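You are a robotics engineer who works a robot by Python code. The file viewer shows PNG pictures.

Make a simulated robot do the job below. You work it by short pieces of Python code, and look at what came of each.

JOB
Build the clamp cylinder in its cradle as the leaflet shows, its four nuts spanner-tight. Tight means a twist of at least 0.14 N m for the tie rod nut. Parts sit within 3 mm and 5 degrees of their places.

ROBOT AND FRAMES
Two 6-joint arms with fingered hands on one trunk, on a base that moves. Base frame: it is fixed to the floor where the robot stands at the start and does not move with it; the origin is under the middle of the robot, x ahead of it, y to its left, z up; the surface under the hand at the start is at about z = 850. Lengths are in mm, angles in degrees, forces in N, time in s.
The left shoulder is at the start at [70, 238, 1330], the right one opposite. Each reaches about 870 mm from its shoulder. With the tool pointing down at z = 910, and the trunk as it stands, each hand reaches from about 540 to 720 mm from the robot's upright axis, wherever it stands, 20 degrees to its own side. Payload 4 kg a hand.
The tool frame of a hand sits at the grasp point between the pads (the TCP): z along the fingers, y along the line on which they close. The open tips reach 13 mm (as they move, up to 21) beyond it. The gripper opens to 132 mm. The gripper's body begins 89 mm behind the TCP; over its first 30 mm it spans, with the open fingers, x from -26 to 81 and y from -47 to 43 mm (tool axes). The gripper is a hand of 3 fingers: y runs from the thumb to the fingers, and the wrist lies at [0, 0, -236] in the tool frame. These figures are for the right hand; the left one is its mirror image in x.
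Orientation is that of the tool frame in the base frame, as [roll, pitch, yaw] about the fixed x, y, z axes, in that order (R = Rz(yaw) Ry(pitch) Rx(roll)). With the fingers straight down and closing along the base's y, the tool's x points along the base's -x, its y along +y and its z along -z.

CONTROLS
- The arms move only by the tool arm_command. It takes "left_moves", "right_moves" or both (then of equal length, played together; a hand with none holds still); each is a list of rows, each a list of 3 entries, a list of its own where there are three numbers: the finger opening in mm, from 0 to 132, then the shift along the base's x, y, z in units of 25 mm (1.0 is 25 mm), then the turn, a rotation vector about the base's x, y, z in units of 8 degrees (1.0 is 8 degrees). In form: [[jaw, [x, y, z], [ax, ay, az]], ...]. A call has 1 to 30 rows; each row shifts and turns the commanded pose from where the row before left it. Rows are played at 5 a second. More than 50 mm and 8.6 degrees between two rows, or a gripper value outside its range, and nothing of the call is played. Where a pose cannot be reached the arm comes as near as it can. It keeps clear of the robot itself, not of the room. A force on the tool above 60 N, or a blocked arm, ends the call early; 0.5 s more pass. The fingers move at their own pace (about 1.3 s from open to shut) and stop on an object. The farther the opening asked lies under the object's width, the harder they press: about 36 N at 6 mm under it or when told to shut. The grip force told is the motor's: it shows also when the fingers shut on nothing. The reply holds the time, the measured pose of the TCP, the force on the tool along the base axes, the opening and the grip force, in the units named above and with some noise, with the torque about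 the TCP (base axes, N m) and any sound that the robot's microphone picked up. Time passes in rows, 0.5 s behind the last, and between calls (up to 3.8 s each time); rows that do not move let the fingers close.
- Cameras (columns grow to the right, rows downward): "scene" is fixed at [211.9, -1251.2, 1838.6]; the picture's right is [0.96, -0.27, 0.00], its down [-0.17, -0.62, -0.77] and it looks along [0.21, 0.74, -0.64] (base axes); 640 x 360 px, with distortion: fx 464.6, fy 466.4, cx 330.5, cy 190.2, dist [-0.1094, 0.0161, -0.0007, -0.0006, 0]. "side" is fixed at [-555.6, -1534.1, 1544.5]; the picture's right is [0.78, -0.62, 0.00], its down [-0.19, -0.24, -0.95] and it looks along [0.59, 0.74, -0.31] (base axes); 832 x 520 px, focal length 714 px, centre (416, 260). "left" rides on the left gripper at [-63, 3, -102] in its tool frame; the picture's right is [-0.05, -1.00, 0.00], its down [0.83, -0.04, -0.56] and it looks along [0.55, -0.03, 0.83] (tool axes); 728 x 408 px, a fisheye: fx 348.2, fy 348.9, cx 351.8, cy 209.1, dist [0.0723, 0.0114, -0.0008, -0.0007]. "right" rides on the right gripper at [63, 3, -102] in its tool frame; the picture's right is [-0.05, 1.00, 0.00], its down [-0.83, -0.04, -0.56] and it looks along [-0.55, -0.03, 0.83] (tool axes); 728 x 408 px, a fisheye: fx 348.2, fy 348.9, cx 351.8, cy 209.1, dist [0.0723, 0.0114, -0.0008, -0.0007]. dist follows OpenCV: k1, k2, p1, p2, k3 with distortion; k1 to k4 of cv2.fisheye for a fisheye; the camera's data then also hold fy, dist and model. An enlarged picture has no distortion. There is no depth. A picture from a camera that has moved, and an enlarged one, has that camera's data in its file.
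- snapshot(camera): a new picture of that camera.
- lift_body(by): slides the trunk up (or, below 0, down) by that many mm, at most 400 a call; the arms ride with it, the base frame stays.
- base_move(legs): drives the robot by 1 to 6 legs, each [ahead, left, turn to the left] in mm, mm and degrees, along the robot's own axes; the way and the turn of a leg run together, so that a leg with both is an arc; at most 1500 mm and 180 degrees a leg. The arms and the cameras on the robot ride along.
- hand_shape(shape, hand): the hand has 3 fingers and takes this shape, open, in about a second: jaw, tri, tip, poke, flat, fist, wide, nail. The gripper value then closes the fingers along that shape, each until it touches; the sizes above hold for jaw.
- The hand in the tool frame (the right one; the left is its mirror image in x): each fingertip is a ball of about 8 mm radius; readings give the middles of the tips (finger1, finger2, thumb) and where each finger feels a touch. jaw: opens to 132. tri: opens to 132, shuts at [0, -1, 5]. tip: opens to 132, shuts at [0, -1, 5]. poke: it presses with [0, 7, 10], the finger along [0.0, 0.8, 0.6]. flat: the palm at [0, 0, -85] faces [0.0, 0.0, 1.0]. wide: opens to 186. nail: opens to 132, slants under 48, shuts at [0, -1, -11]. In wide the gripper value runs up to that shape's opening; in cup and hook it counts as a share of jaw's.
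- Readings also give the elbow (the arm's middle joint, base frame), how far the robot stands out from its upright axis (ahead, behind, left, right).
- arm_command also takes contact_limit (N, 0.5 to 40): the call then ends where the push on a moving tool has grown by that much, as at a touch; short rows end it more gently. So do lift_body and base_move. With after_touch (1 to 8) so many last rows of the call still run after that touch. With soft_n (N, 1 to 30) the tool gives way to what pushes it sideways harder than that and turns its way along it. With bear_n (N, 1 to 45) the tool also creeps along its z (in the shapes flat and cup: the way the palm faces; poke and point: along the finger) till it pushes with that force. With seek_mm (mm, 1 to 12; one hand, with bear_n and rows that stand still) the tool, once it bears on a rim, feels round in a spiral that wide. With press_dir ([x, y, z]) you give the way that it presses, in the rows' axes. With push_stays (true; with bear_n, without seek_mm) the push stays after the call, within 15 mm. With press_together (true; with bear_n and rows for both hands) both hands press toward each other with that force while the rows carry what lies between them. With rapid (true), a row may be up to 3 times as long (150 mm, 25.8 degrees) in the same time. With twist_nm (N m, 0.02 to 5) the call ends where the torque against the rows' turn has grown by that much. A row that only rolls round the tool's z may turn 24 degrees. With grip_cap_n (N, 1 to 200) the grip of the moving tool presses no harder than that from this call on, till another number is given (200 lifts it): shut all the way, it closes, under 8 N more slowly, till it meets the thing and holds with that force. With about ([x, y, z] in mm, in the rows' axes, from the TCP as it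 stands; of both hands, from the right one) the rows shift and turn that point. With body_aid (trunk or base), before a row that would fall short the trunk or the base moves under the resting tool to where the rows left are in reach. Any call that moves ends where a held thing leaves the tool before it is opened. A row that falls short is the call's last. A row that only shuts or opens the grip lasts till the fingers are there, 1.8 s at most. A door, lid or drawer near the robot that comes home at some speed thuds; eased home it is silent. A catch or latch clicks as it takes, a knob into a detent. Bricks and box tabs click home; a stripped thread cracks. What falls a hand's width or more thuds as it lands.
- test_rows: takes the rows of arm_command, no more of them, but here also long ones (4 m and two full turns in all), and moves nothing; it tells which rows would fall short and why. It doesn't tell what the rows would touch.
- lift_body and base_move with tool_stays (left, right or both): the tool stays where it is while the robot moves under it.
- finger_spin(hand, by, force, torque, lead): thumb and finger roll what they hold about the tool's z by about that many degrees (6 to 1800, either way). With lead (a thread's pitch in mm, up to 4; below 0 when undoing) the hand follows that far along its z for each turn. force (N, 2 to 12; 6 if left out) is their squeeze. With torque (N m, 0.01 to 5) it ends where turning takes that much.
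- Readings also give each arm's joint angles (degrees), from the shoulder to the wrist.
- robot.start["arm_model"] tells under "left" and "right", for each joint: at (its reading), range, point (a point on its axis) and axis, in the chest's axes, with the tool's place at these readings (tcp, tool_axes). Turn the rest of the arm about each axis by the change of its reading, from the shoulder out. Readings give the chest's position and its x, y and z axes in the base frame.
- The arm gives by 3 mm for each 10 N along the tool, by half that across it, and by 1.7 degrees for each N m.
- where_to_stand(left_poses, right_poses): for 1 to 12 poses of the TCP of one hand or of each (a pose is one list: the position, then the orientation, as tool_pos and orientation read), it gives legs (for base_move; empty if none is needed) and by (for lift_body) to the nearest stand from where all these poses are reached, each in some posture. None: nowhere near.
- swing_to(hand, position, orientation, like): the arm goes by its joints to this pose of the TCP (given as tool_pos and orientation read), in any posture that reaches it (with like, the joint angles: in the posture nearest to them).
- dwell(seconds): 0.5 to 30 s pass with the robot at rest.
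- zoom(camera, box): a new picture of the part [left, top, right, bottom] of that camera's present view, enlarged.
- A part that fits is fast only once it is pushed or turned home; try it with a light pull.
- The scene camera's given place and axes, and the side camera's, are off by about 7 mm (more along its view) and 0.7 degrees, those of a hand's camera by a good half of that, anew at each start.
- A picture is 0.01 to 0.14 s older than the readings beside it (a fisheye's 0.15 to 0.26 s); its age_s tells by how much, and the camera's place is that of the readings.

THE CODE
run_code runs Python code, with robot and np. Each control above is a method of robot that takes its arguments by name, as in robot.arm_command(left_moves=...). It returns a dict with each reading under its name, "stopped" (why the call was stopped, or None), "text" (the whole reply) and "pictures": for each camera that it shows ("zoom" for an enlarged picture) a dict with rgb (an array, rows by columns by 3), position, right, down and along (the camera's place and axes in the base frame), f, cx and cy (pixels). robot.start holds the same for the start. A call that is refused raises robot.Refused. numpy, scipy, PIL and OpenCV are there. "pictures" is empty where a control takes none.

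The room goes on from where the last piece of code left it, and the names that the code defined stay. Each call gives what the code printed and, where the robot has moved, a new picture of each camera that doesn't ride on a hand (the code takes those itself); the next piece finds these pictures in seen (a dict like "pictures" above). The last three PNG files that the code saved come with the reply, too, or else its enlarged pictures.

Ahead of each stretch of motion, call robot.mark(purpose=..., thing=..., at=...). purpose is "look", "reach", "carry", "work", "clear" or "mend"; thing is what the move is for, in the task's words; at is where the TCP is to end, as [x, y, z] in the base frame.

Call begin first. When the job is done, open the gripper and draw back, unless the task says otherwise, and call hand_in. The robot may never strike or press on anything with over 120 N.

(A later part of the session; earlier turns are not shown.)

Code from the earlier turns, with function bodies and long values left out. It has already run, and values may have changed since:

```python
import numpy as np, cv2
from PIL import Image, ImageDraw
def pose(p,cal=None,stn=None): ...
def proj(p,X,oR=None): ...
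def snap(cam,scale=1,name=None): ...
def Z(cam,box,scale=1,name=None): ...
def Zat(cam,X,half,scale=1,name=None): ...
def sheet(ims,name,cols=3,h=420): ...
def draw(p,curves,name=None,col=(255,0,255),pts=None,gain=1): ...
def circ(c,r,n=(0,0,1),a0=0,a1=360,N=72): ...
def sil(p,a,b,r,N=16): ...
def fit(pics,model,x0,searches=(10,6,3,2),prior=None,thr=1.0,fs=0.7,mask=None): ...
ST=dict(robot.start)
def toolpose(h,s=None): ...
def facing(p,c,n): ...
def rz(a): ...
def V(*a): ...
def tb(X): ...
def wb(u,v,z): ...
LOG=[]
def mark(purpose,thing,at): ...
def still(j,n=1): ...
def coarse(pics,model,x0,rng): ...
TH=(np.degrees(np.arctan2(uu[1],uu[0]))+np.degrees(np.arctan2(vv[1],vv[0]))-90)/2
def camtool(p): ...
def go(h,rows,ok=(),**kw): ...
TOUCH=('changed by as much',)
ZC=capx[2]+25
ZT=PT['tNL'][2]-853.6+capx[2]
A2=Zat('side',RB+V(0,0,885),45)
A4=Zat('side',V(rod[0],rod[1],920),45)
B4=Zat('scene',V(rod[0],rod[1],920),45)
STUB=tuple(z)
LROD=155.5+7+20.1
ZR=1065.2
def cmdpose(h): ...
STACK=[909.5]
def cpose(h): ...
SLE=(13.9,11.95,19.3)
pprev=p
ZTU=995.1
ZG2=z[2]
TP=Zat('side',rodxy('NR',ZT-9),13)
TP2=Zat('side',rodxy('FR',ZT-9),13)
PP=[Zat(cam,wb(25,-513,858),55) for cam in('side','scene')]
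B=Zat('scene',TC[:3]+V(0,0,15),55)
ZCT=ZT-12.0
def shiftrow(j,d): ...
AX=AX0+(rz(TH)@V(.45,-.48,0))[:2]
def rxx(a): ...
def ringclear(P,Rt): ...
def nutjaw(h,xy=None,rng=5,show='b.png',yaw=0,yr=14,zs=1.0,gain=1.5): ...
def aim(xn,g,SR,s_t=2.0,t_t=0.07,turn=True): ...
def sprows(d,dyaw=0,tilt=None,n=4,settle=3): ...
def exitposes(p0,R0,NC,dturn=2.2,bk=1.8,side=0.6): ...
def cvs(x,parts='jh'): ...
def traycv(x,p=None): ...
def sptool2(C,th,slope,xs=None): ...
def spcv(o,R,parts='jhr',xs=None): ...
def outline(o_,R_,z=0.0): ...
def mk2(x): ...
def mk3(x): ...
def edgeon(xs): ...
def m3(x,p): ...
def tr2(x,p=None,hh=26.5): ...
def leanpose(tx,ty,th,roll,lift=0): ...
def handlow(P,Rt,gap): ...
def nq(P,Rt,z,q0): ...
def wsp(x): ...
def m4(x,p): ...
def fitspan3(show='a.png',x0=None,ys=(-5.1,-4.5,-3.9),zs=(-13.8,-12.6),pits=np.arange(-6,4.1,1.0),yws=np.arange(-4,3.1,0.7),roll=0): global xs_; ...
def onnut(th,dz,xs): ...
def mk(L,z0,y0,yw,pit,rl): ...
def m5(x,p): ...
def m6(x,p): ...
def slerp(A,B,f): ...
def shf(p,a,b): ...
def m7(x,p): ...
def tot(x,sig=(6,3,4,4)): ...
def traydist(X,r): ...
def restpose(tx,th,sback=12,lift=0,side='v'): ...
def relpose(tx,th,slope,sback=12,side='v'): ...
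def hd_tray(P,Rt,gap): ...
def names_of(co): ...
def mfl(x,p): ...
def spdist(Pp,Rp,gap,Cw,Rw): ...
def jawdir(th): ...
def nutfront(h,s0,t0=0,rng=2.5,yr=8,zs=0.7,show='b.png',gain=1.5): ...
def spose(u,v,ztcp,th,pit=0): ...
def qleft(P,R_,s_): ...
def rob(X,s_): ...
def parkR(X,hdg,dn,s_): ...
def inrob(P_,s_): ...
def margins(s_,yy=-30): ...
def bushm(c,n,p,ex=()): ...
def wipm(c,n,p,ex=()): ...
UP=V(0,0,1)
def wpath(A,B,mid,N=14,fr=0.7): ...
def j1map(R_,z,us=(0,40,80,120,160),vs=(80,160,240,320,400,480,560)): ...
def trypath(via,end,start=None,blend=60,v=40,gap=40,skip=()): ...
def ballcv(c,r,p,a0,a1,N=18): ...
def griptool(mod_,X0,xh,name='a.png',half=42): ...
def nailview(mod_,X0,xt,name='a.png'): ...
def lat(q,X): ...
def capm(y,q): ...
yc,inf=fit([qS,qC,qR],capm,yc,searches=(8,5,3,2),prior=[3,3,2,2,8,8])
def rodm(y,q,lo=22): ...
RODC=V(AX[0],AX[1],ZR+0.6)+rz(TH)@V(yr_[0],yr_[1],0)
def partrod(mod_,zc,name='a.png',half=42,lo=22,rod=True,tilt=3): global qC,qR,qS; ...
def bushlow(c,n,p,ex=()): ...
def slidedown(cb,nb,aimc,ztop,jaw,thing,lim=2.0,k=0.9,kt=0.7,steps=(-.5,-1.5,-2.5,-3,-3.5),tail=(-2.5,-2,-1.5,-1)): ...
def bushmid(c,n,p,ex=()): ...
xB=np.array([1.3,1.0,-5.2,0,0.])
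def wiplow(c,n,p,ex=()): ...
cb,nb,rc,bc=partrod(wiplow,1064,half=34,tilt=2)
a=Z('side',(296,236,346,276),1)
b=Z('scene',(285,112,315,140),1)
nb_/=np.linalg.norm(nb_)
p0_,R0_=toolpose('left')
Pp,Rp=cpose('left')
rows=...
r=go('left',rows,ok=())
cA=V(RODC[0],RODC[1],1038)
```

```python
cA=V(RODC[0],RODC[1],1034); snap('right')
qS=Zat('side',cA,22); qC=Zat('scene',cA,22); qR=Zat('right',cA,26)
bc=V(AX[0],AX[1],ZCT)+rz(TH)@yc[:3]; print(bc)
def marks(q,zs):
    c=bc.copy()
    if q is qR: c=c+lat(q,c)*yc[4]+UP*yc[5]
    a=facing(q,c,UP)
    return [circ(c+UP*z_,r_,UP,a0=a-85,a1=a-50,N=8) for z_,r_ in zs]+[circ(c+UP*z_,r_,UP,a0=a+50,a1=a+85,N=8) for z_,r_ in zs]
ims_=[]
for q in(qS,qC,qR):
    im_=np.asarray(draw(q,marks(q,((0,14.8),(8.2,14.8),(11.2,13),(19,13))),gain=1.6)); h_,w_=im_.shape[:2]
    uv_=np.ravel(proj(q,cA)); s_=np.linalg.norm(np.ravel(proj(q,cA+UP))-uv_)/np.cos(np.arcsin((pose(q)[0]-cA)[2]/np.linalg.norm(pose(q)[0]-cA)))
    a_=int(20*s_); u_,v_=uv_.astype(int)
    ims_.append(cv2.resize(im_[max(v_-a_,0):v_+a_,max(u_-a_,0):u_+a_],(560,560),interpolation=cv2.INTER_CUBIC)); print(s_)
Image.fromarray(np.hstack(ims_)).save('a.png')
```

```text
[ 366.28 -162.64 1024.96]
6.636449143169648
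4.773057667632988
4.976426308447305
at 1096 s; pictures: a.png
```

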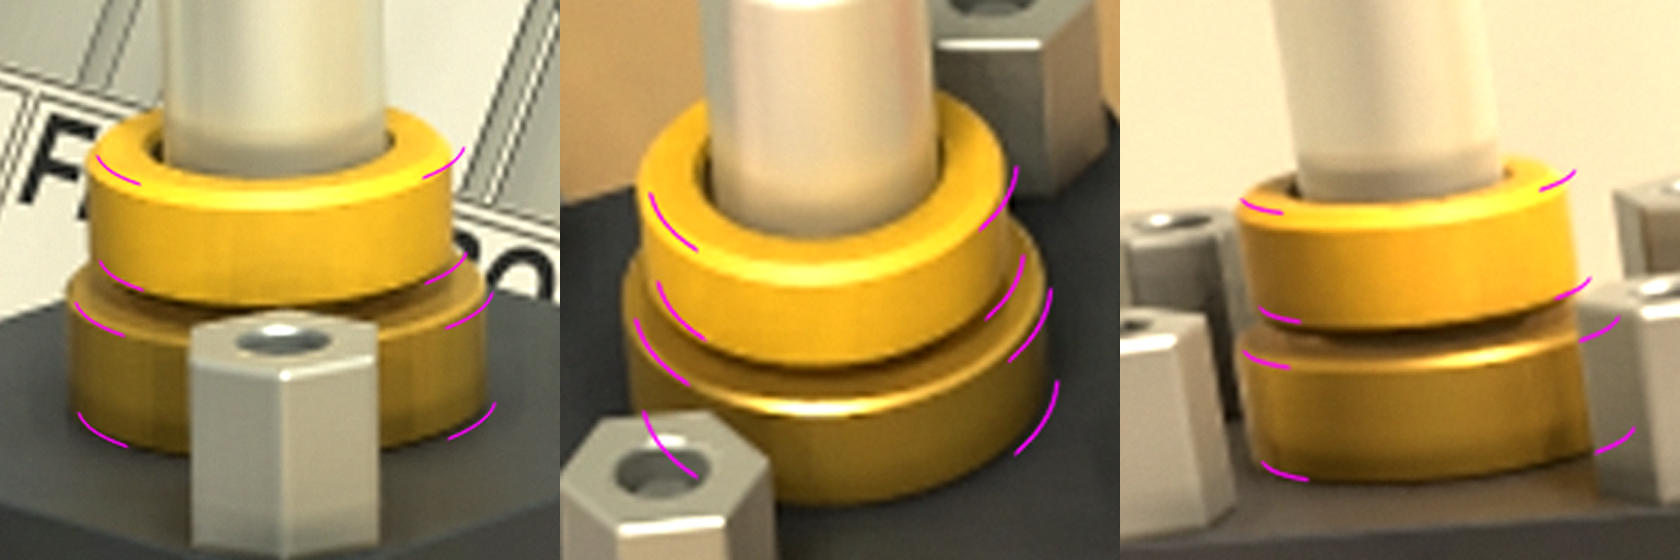

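```python
Pp,Rp=cpose('left'); print(tb(Pp))
dz=1043.0-Pp[2]; fr=np.array([.08,.17,.22,.21,.16,.1,.06])
mark('work','press the yellow wiper ring home on the bush',Pp+V(0,0,dz-7))
rows=[shiftrow(j_,V(0,0,dz*f_)) for j_,f_ in zip((28,24,22,20,18,16,15),fr)]+still(15,2)
r=go('left',rows,ok=TOUCH,contact_limit=3,grip_cap_n=12)
print(ST['left_fingertips'],r.get('left_touch'))
def rodintool():
    b=snap('left'); o,R=camtool(b); zt=(V(0,0,1066.0)-V(0,0,ST['left_tool_pos'][2]+2.8))[2]
    q=Zat('left',o+R@V(1,1,-12),32); o,R=camtool(q); n=-R[:,2]
    m=lambda x,p:[circ(o+R@V(x[0],x[1],-zt+x[2]),5.9,n,N=40)]+sil(p,o+R@V(x[0],x[1],-zt+x[2]+4),o+R@V(x[0],x[1],-zt+x[2]+12),8,10)+[circ(o+R@V(x[0],x[1],-zt+x[2]+2.2),8,n,a0=facing(p,o,n)+100,a1=facing(p,o,n)+260,N=20)]
    y=coarse([q],m,V(1,1,0),{0:(4,.5),1:(4,.5)}); y,inf=fit([q],m,y,searches=(8,5,3),prior=[3,3,.3]); print('  rod in tool',y,inf['med'])
    Image.fromarray(np.asarray(draw(q,m(y,q),gain=1.2))).save('b.png'); return y
yt_=rodintool()
cA=V(RODC[0],RODC[1],1042); snap('right')
sheet([Zat(c_,cA,30)['rgb'] for c_ in('side','scene','right')],'a.png',3,400)
```

```text
[   1.57    0.93 1091.  ]
t=1098.4 left tb=[   3.37    2.95 1041.8 ] pos=[367.6, -158.5, 1041.8] ori=[179.6, 0.3, 72.6] F=[-0.4, 0.2, 0.2] T=[-0.01, 0.0, 0.01] gap=15.4 grip=0.1 q=[ 11.  38.  89.  38. -99.  45.]
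   stopped: None | left_mean force: [0.61, 0.08, 0.42] | right_mean force: [-0.07, 0.0, 0.17] | left joints allow a turn about the tool's z of: [210.0, -120.0]
[[-12.6, 15.9, -11.6], [11.8, 14.6, -10.6], [-0.2, -16.5, -12.1]] None
  rod in tool [-1.    0.84  0.21] 0.6584750627430775
at 1099 s; pictures: scene, side, b.png, a.png
```

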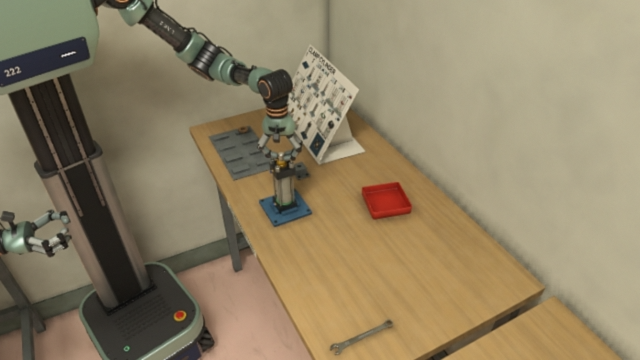

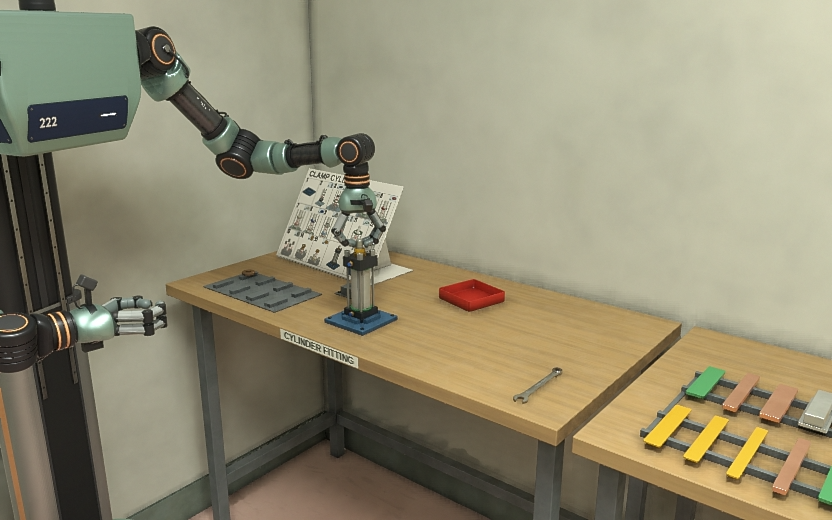

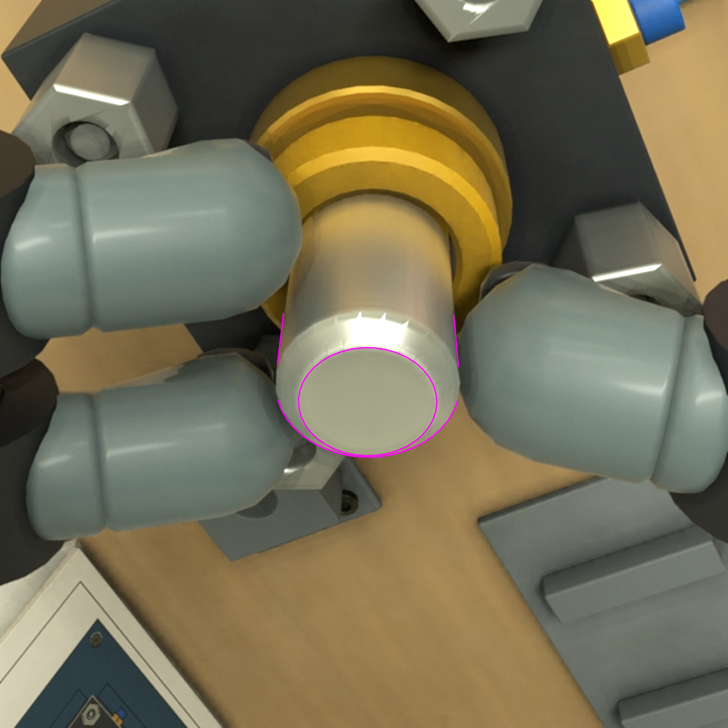

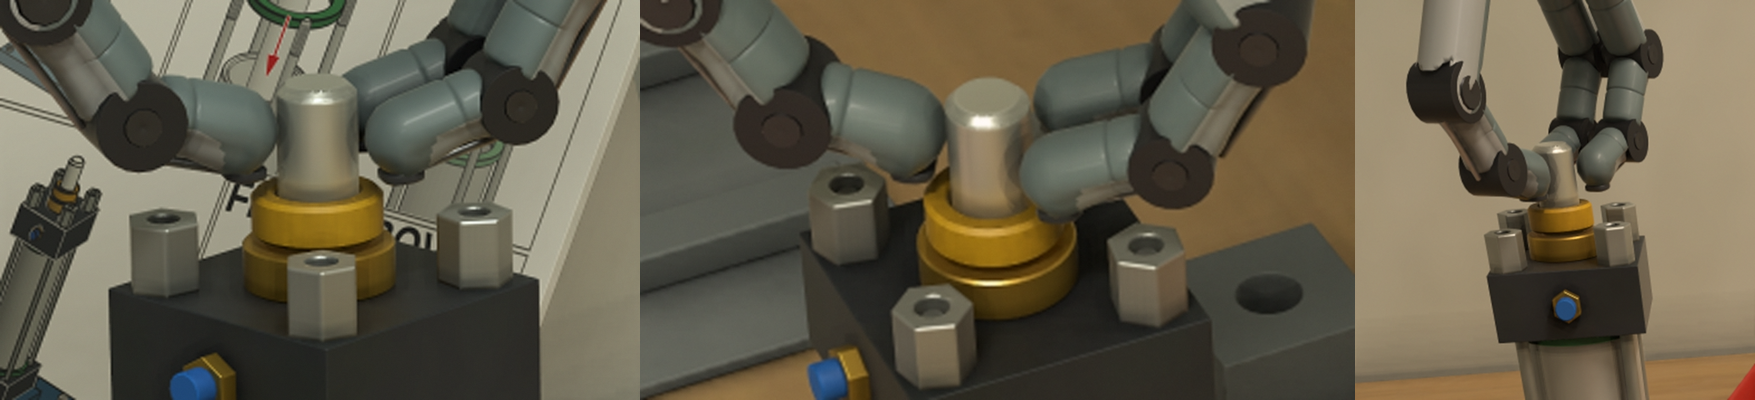

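```python
R0_=toolpose('left')[1]; d_=R0_@V(-0.9,-0.6,0)
rows=[shiftrow(11,d_*.5),shiftrow(11,d_*.5+V(0,0,-.5)),shiftrow(11,V(0,0,-.8))]+[shiftrow(11,V(0,0,-.9)) for _ in range(10)]
r=go('left',rows,ok=TOUCH,contact_limit=12); print(r.get('heard'),r.get('left_touch'),ST['left_fingertips'],cmdpose('left'))
def wiperview(name='a.png'):
    global qS,qC,qR
    cA=V(RODC[0],RODC[1],1036); snap('right')
    qS=Zat('side',cA,26); qC=Zat('scene',cA,26); qR=Zat('right',cA,30); ims_=[]
    for q in(qS,qC,qR):
        im_=np.asarray(draw(q,marks(q,((0,14.8),(8.2,14.8),(11.2,13),(19,13))),gain=1.6))
        uv_=np.ravel(proj(q,cA)); s_=np.linalg.norm(np.ravel(proj(q,cA+UP))-uv_)/np.cos(np.arcsin((pose(q)[0]-cA)[2]/np.linalg.norm(pose(q)[0]-cA)))
        a_=int(27*s_); u_,v_=uv_.astype(int)
        ims_.append(cv2.resize(im_[max(v_-a_,0):v_+a_,max(u_-a_,0):u_+a_],(560,560),interpolation=cv2.INTER_CUBIC))
    Image.fromarray(np.hstack(ims_)).save(name)
wiperview()
```

```text
t=1101.8 left tb=[   0.08    1.53 1036.  ] pos=[364.7, -160.6, 1036.0] ori=[179.3, 0.3, 72.5] F=[-0.6, -0.2, 7.6] T=[0.04, -0.05, -0.05] gap=12.1 grip=0.0 q=[ 11.  37.  88.  37. -98.  44.]
   stopped: None | left_touch: [[-7.9, 8.1, -4.1], [8.5, 9.1, -3.7], [1.2, -8.0, -3.8]] | left joints allow a turn about the tool's z of: [210.0, -120.0] | heard: snap
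snap [[-7.9, 8.1, -4.1], [8.5, 9.1, -3.7], [1.2, -8.0, -3.8]] [[-12.2, 13.7, -10.8], [11.8, 13.6, -11.1], [0.7, -13.8, -12.3]] [ 365.46 -161.51 1031.88]
at 1102 s; pictures: scene, side, a.png
```

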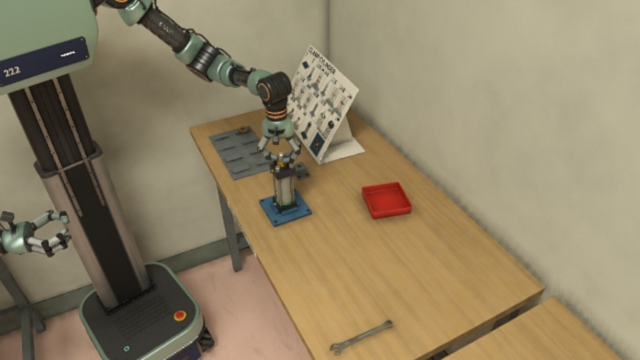

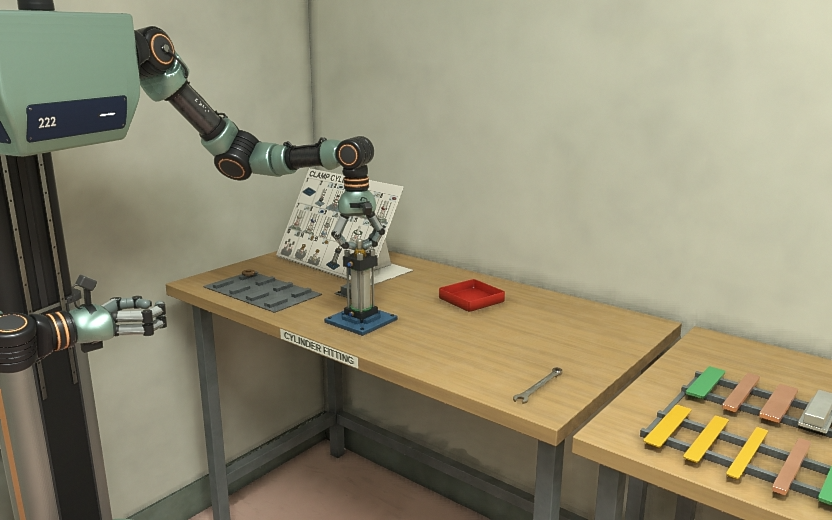

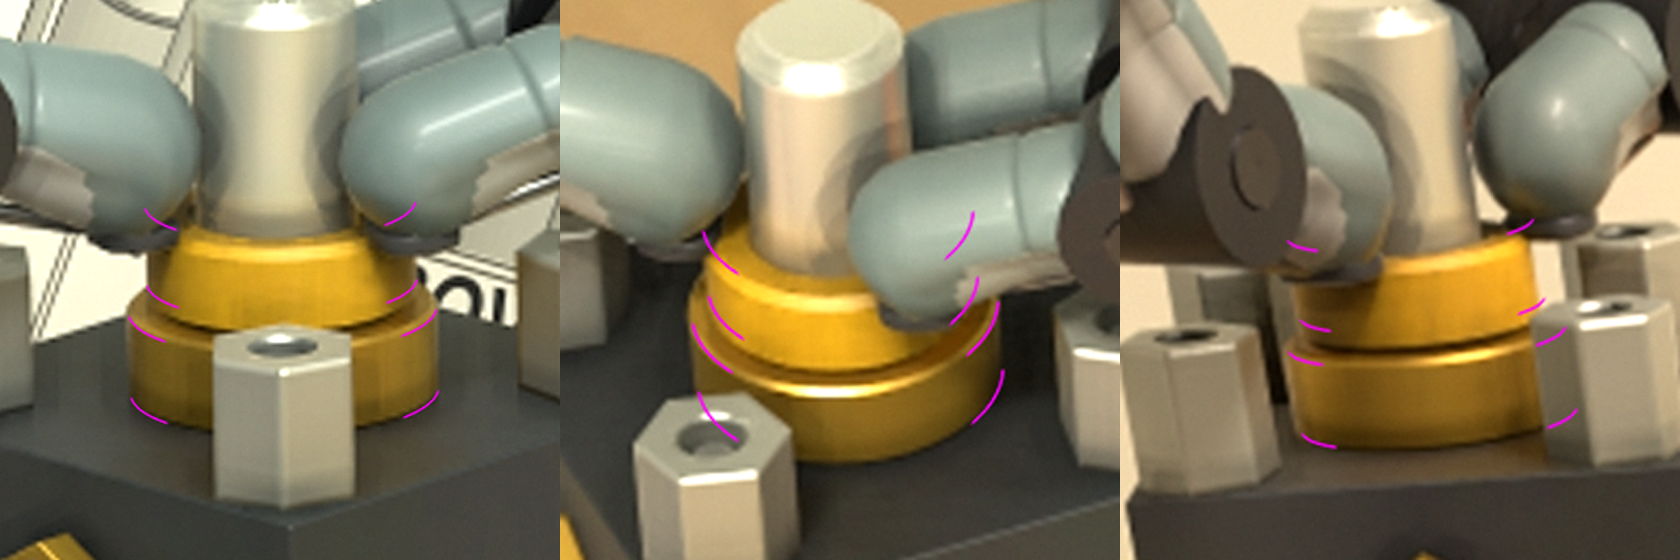

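```python
for e_ in LOG:
    if e_.get('heard'): print('%.0f'%e_['t'],e_['heard'],'L',tb(e_['left_tool_pos']).round(),'R',tb(e_['right_tool_pos']).round())
a=Z('side',(283,166,409,276),1,'a.png')
b=Zat('right',V(AX[0],AX[1],915),75,1,'b.png')
```

```text
47 thud L [-33. 171. 993.] R [-652.  -47.  945.]
139 thud L [   1.   -1. 1038.] R [-652.  -48.  944.]
154 thud L [   3.    5. 1039.] R [-651.  -48.  945.]
172 thud L [   2.   -2. 1039.] R [-652.  -49.  944.]
213 thud L [   2.   -2. 1039.] R [-586.  -80.  946.]
1102 snap L [   0.    2. 1036.] R [-575.  -65. 1082.]
at 1102 s; pictures: a.png, b.png
```

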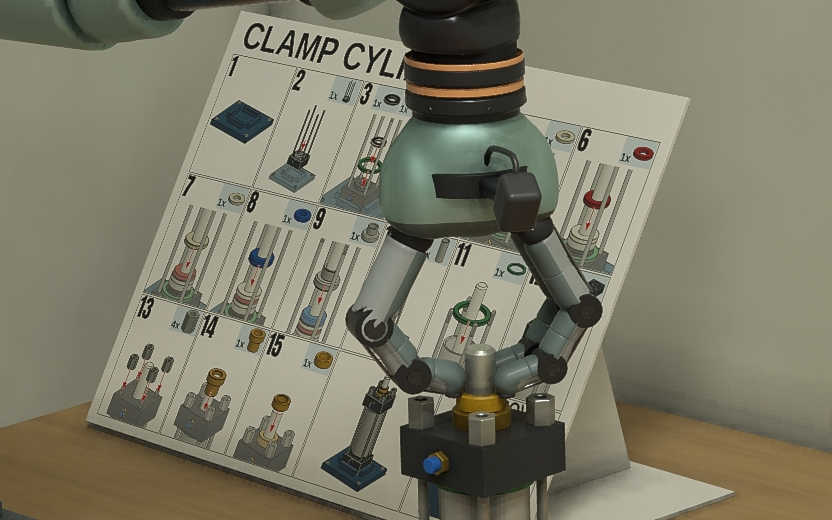

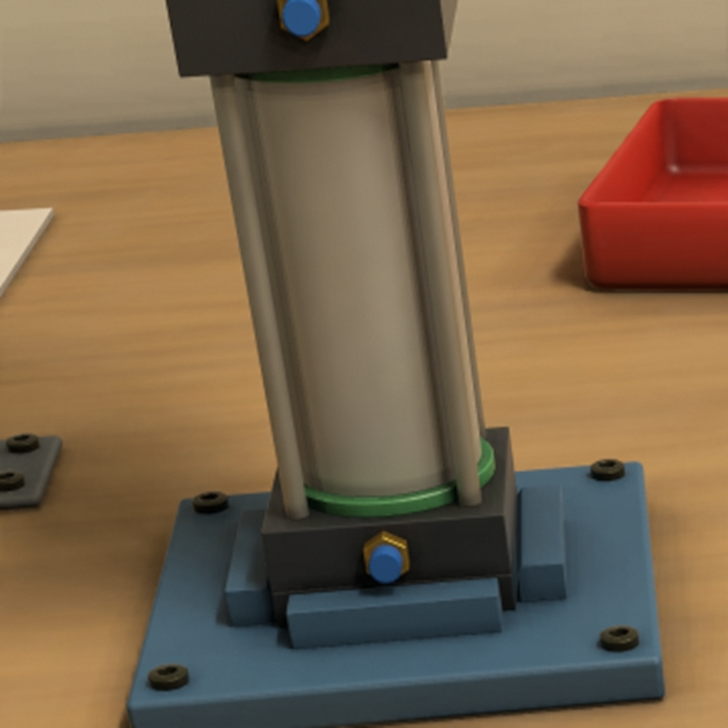

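```python
print(STACK); print(SLE, ZC, ZT, ZTU, ZG2, ZR, LROD, STUB)
def ispic(v): return isinstance(v,dict) and 'rgb' in v
found=[]
for n_,v_ in list(globals().items()):
    if ispic(v_): found.append((n_,v_))
    elif isinstance(v_,(list,tuple)) and len(v_) and len(v_)<60:
        for i_,w_ in enumerate(v_):
            if ispic(w_): found.append(('%s[%d]'%(n_,i_),w_))
    elif isinstance(v_,dict) and n_ not in('ST','seen'):
        for k_,w_ in list(v_.items())[:200]:
            if ispic(w_): found.append(('%s[%s]'%(n_,k_),w_))
print(len(found)); print([(n_,p_.get('cam'),p_.get('st')) for n_,p_ in found])
```

```text
[909.5, 913.5829540418582, 918.5897227270559, 923.8798221712632, 932.3333460908582]
(13.9, 11.95, 19.3) 891.1532494384686 1036.8294288042985 995.1 999.4505988343127 1065.2 182.6 (np.float64(20.108488618326522), np.float64(6.9365864117114615))
83
[('D0', None, None), ('a', 'side', 323), ('b', 'right', 323), ('p', 'left', 318), ('BASE[scene]', 'scene', 47), ('BASE[side]', 'side', 47), ('BASE[left]', 'left', 322), ('BASE[right]', 'right', 323), ('A2', 'side', 53), ('A3', 'side', 53), ('A4', 'side', 61), ('A5', 'side', 0), ('A6', 'scene', 0), ('A7', 'side', 0), ('B1', 'right', 0), ('B2', 'scene', 53), ('B3', 'scene', 53), ('C1', 'right', 0), ('pr', 'right', 302), ('TP', 'side', 121), ('q', 'right', 321), ('SP1', 'scene', 0), ('SP2', 'side', 0), ('SP3', 'right', 0), ('L1', 'side', 0), ('L2', 'scene', 0), ('Dd', 'side', 0), ('qs', 'scene', 281), ('a1', 'left', 1), ('a2', 'right', 3), ('Sc', 'scene', 0), ('RODP[0]', 'side', 0), ('RODP[1]', 'right', 0), ('RODP[2]', 'left', 0), ('RODP[3]', 'left', 1), ('RODP[4]', 'right', 1), ('RODP[5]', 'scene', 1), ('C2', 'right', 2), ('C3', 'right', 2), ('C4', 'right', 3), ('C5', 'right', 3), ('qa', 'right', 281), ('qb', 'right',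 281), ('Pf[0]', 'scene', 15), ('Pf[1]', 'side', 15), ('q2', 'scene', 250), ('pics[0]', 'right', 205), ('pics[1]', 'right', 205), ('prev', 'left', 19), ('B', 'scene', 125), ('pprev', 'left', 106), ('B4', 'scene', 61), ('s2', 'side', 150), ('A_', 'side', 314), ('TP2', 'side', 121), ('PP[0]', 'side', 121), ('PP[1]', 'scene', 121), ('pl', 'left', 321), ('B_', 'scene', 314), ('picsL[0]', 'left', 131), ('picsL[1]', 'left', 131), ('pn', 'right', 188), ('pc', 'right', 136), ('sc_', 'scene', 209), ('Lnow[0]', 'left', 159), ('Lnow[1]', 'left', 159), ('qC', 'scene', 323), ('PS[0]', 'right', 278), ('PS[1]', 'left', 278), ('PS[2]', 'side', 278), ('PS[3]', 'scene', 278), ('w', 'right', 281), ('w2', 'right', 236), ('rr', 'right', 209), ('w3', 'right', 209), ('q3', 'side', 250), ('ql', 'left', 281), ('qd', 'side', 280), ('qr', 'right', 253), ('q_', 'side', 253), ('qS', 'side', 323), ('qR', 'right', 323), ('L_', 'side', 314)]
at 1102 s; pictures: none, as the robot has not moved
```

```python
cands=[('TP',TP),('TP2',TP2),('PP0',PP[0]),('PP1',PP[1]),('pprev',pprev),('B',B),('A4',A4),('B4',B4),('A2',A2)]
sheet([c_['rgb'] for _,c_ in cands],'a.png',3,300)
print([(n_,c_['rgb'].shape) for n_,c_ in cands])
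```

```text
[('TP', (520, 832, 3)), ('TP2', (520, 832, 3)), ('PP0', (520, 832, 3)), ('PP1', (358, 640, 3)), ('pprev', (728, 728, 3)), ('B', (358, 640, 3)), ('A4', (520, 832, 3)), ('B4', (358, 640, 3)), ('A2', (520, 832, 3))]
at 1102 s; pictures: a.png
```

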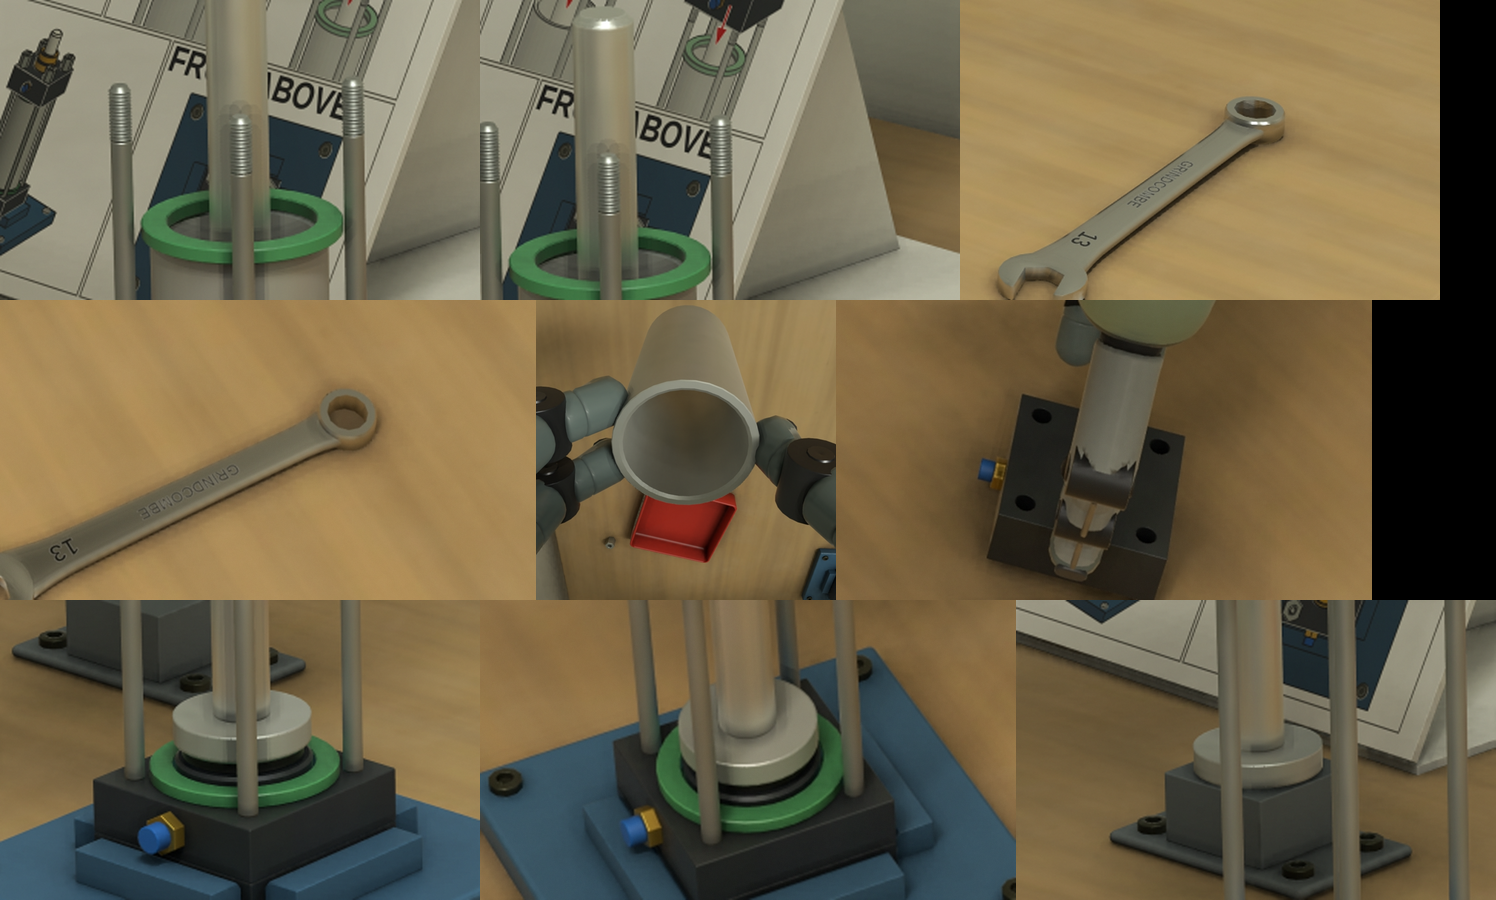

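```python
Pp,Rp=cpose('left')
mark('work','check the wiper ring with a light pull',Pp+V(0,0,2))
r=go('left',[shiftrow(11,V(0,0,2.8)),shiftrow(16,V(0,0,2.4)),shiftrow(23,V(0,0,0.3)),shiftrow(23,V(0,0,0))],ok=())
r=go('left',[shiftrow(23,V(0,0,-z_)) for z_ in (1.1,1.0,0.8,0.6)]+still(23,1),ok=TOUCH,contact_limit=1.5)
print(r.get('left_touch'),ST['left_fingertips'],cmdpose('left'))
wiperview(); p0_,R0_=toolpose('left'); pl=Zat('left',p0_+R0_@xB[:3],34,1,'b.png')
```

```text
t=1103.0 left tb=[   1.67    1.28 1037.2 ] pos=[366.3, -160.5, 1037.2] ori=[179.6, 0.3, 72.5] F=[1.1, -0.2, -0.1] T=[0.01, -0.01, 0.0] gap=23.3 grip=0.1 q=[ 11.  38.  88.  37. -99.  44.]
   stopped: None | left joints allow a turn about the tool's z of: [210.0, -120.0]
t=1104.2 left tb=[   1.57    0.38 1035.  ] pos=[366.4, -161.4, 1035.0] ori=[179.6, 0.3, 72.5] F=[0.6, -0.1, 0.0] T=[0.03, -0.02, -0.02] gap=23.4 grip=0.1 q=[ 11.  37.  88.  37. -98.  44.]
   stopped: None | left joints allow a turn about the tool's z of: [210.0, -120.0]
None [[-12.1, 20.2, -10.1], [12.1, 19.9, -11.7], [-0.3, -20.2, -12.2]] [ 365.09 -161.32 1033.95]
at 1104 s; pictures: scene, side, a.png, b.png
```

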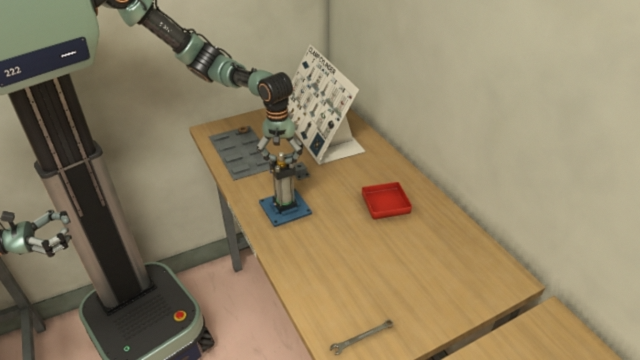

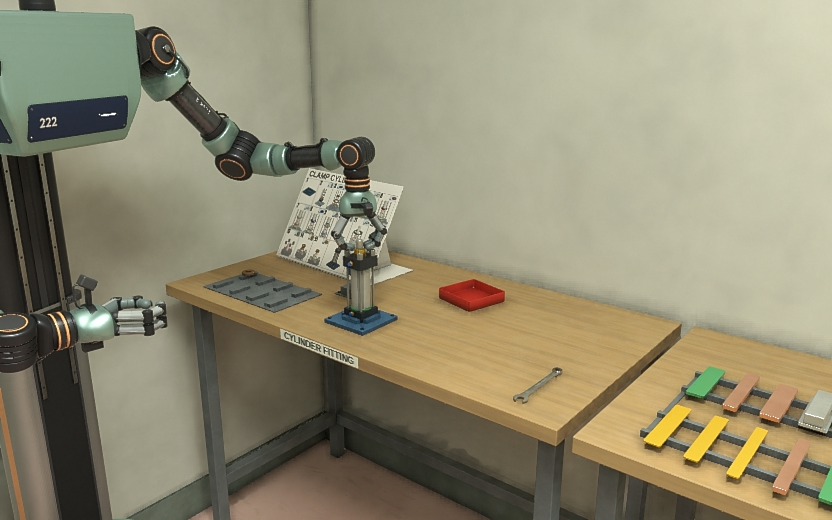

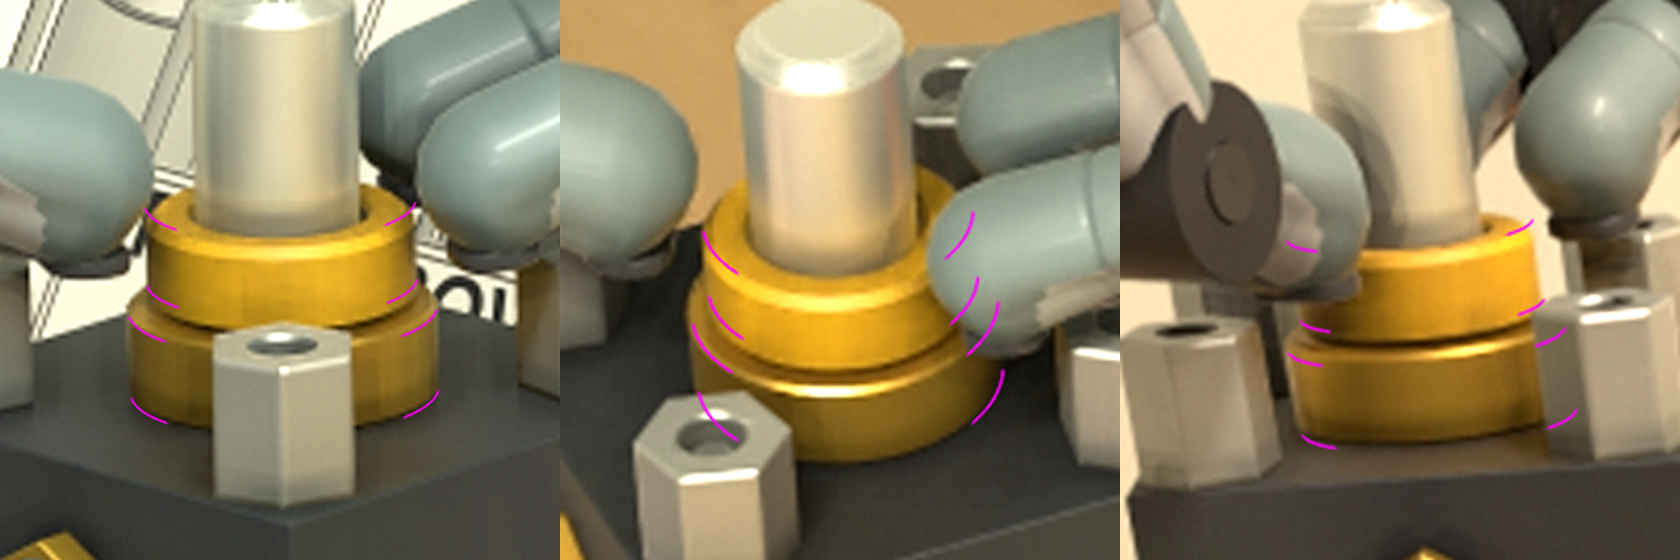

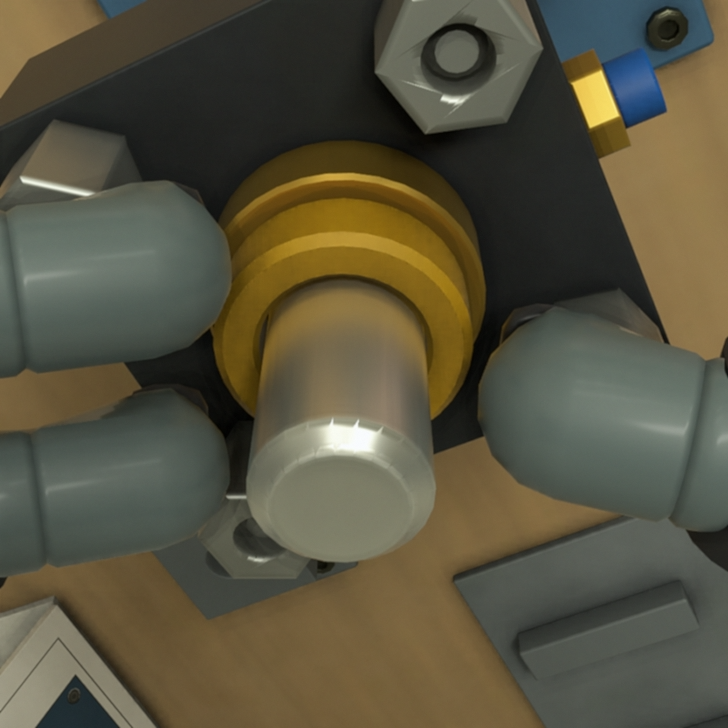

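```python
r=go('left',still(10,3),ok=(),grip_cap_n=6); print(r.get('left_touch'))
r=go('left',[shiftrow(10,V(0,0,.7)) for _ in range(6)]+still(10,2),ok=TOUCH+('leaves','left the','slip'),contact_limit=2.0)
print(r.get('heard'),r.get('left_touch'),ST['left_fingertips'],cmdpose('left'))
wiperview()
```

```text
t=1105.4 left tb=[   1.71    0.55 1035.1 ] pos=[366.5, -161.2, 1035.1] ori=[179.6, 0.3, 72.5] F=[-0.6, 0.1, 0.0] T=[0.02, 0.02, -0.02] gap=16.3 grip=5.8 q=[ 11.  37.  88.  37. -98.  44.]
   stopped: None | left_mean force: [0.24, 0.28, 0.37] | left_touch: [[-7.4, 10.7, -3.4], [7.2, 11.0, -3.8], [-2.1, -11.9, -3.7]] | right_mean force: [-0.07, 0.08, 0.06] | left joints allow a turn about the tool's z of: [210.0, -120.0]
[[-7.4, 10.7, -3.4], [7.2, 11.0, -3.8], [-2.1, -11.9, -3.7]]
t=1107.2 left tb=[   1.71    1.47 1036.9 ] pos=[366.3, -160.3, 1036.9] ori=[179.6, 0.3, 72.5] F=[2.1, -1.2, -0.6] T=[0.01, -0.03, 0.0] gap=15.6 grip=6.0 q=[ 10.  38.  88.  37. -98.  44.]
   stopped: stopped in row 6 (left hand): the force on the tool changed by as much as was asked; the commanded pose now lies on the row's line, as far along as the tool got | left_touch: [[-6.8, 11.7, -2.6], [7.4, 11.3, -2.9], [-1.8, -11.9, -2.7]] | left joints allow a turn about the tool's z of: [210.0, -120.0] | stopped in row 6 (left hand): the force on the tool changed by as much as was asked; the commanded pose now lies on the row's line, as far along as the tool got
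None [[-6.8, 11.7, -2.6], [7.4, 11.3, -2.9], [-1.8, -11.9, -2.7]] [[-12.0, 16.5, -9.7], [11.6, 15.5, -9.9], [-0.1, -19.0, -12.3]] [ 365.64 -161.28 1036.34]
at 1107 s; pictures: scene, side, a.png
```

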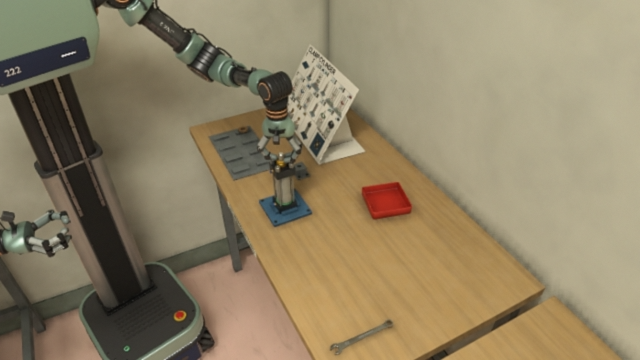

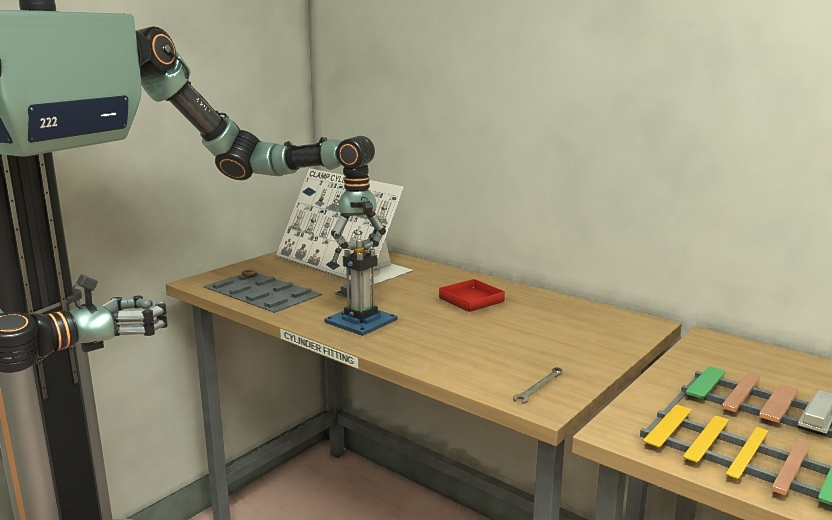

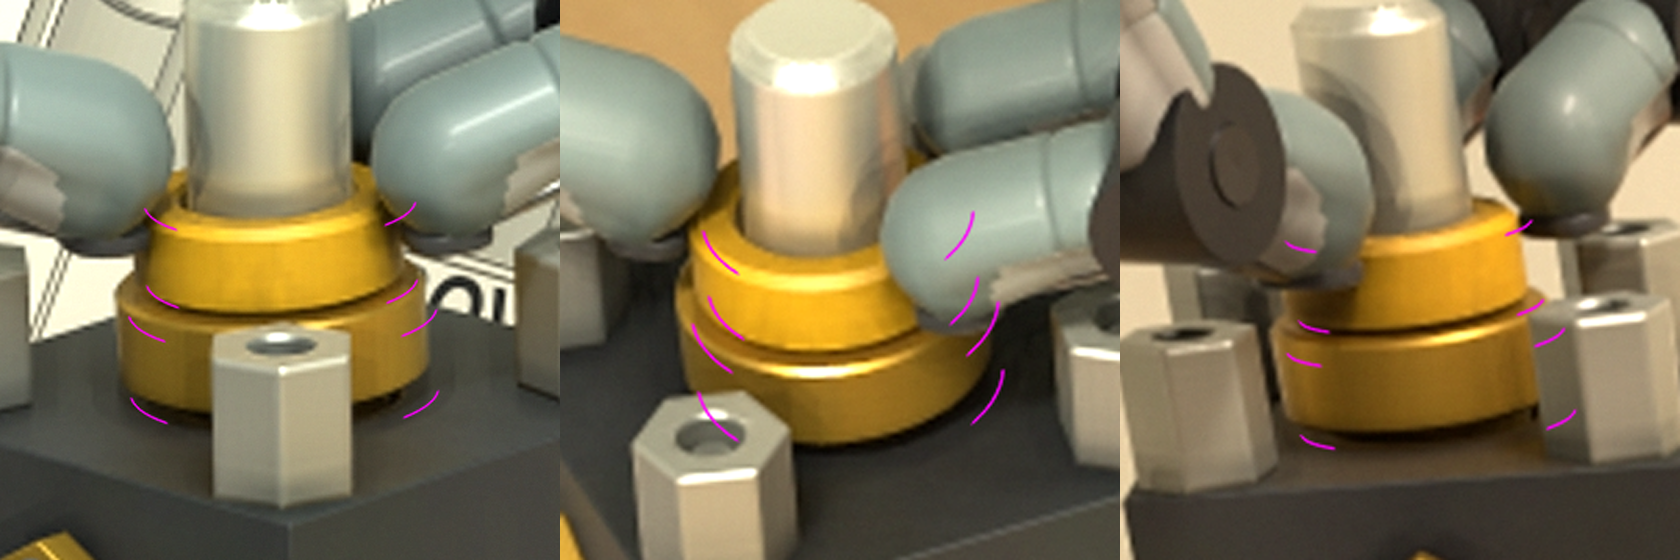

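```python
Pp,Rp=cpose('left')
mark('work','lift the brass bush clear and press it home again',Pp+V(0,0,-2))
sh_=V(0.6,-0.35,0)
r=go('left',[shiftrow(10,sh_*(i_==0)+V(0,0,z_)) for i_,z_ in enumerate((1,2.5,3,2.5,1))],ok=TOUCH,contact_limit=4)
print(r.get('heard'),r.get('left_touch'))
wiperview()
```

```text
t=1108.6 left tb=[   1.      0.09 1046.6 ] pos=[365.9, -161.8, 1046.6] ori=[179.6, 0.3, 72.5] F=[-1.2, 0.3, -0.9] T=[0.02, 0.01, 0.01] gap=15.6 grip=6.7 q=[  11.   38.   89.   38. -100.   45.]
   stopped: None | left_touch: [[-7.9, 9.9, -3.0], [7.3, 10.9, -3.0], [-2.1, -12.1, -3.0]] | left joints allow a turn about the tool's z of: [210.0, -120.0]
None [[-7.9, 9.9, -3.0], [7.3, 10.9, -3.0], [-2.1, -12.1, -3.0]]
at 1109 s; pictures: scene, side, a.png
```

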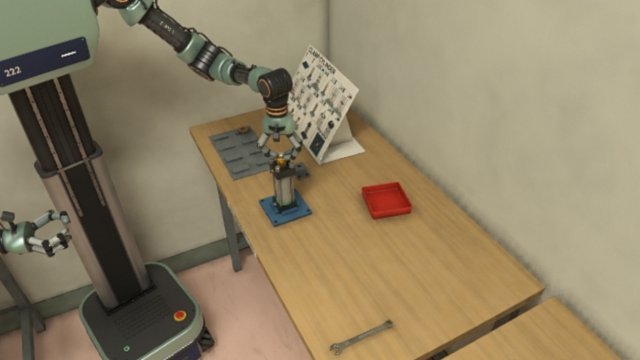

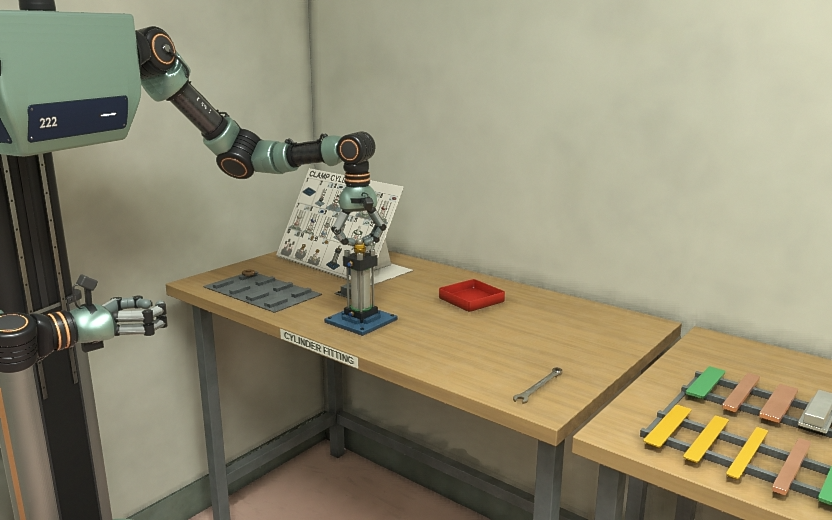

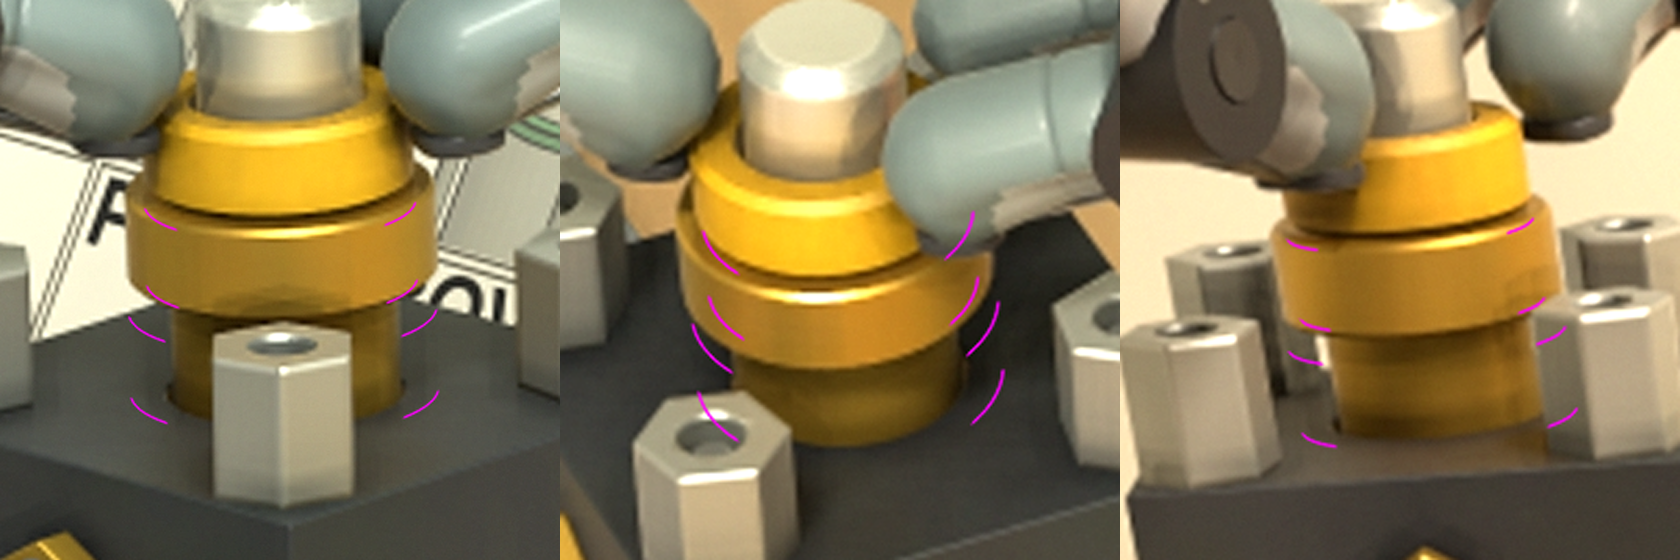

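```python
r=go('left',[shiftrow(10,V(0,0,-z_)) for z_ in (1,2,2,1.5,1.2,1,1,.9,.8,.8,.8,.8)]+still(10,1),ok=TOUCH,contact_limit=2.5)
print(r.get('heard'),r.get('left_touch'),cmdpose('left'))
wiperview()
```

```text
t=1111.3 left tb=[   2.07    0.78 1034.8 ] pos=[366.8, -160.9, 1034.8] ori=[179.6, 0.3, 72.5] F=[0.7, -0.3, 1.4] T=[-0.01, 0.05, -0.04] gap=16.2 grip=6.1 q=[ 11.  37.  87.  37. -98.  44.]
   stopped: None | left_touch: [[-7.2, 11.2, -3.4], [7.1, 11.1, -2.8], [-2.3, -12.3, -3.8]] | left joints allow a turn about the tool's z of: [210.0, -120.0]
None [[-7.2, 11.2, -3.4], [7.1, 11.1, -2.8], [-2.3, -12.3, -3.8]] [ 366.41 -161.79 1032.94]
at 1111 s; pictures: scene, side, a.png
```

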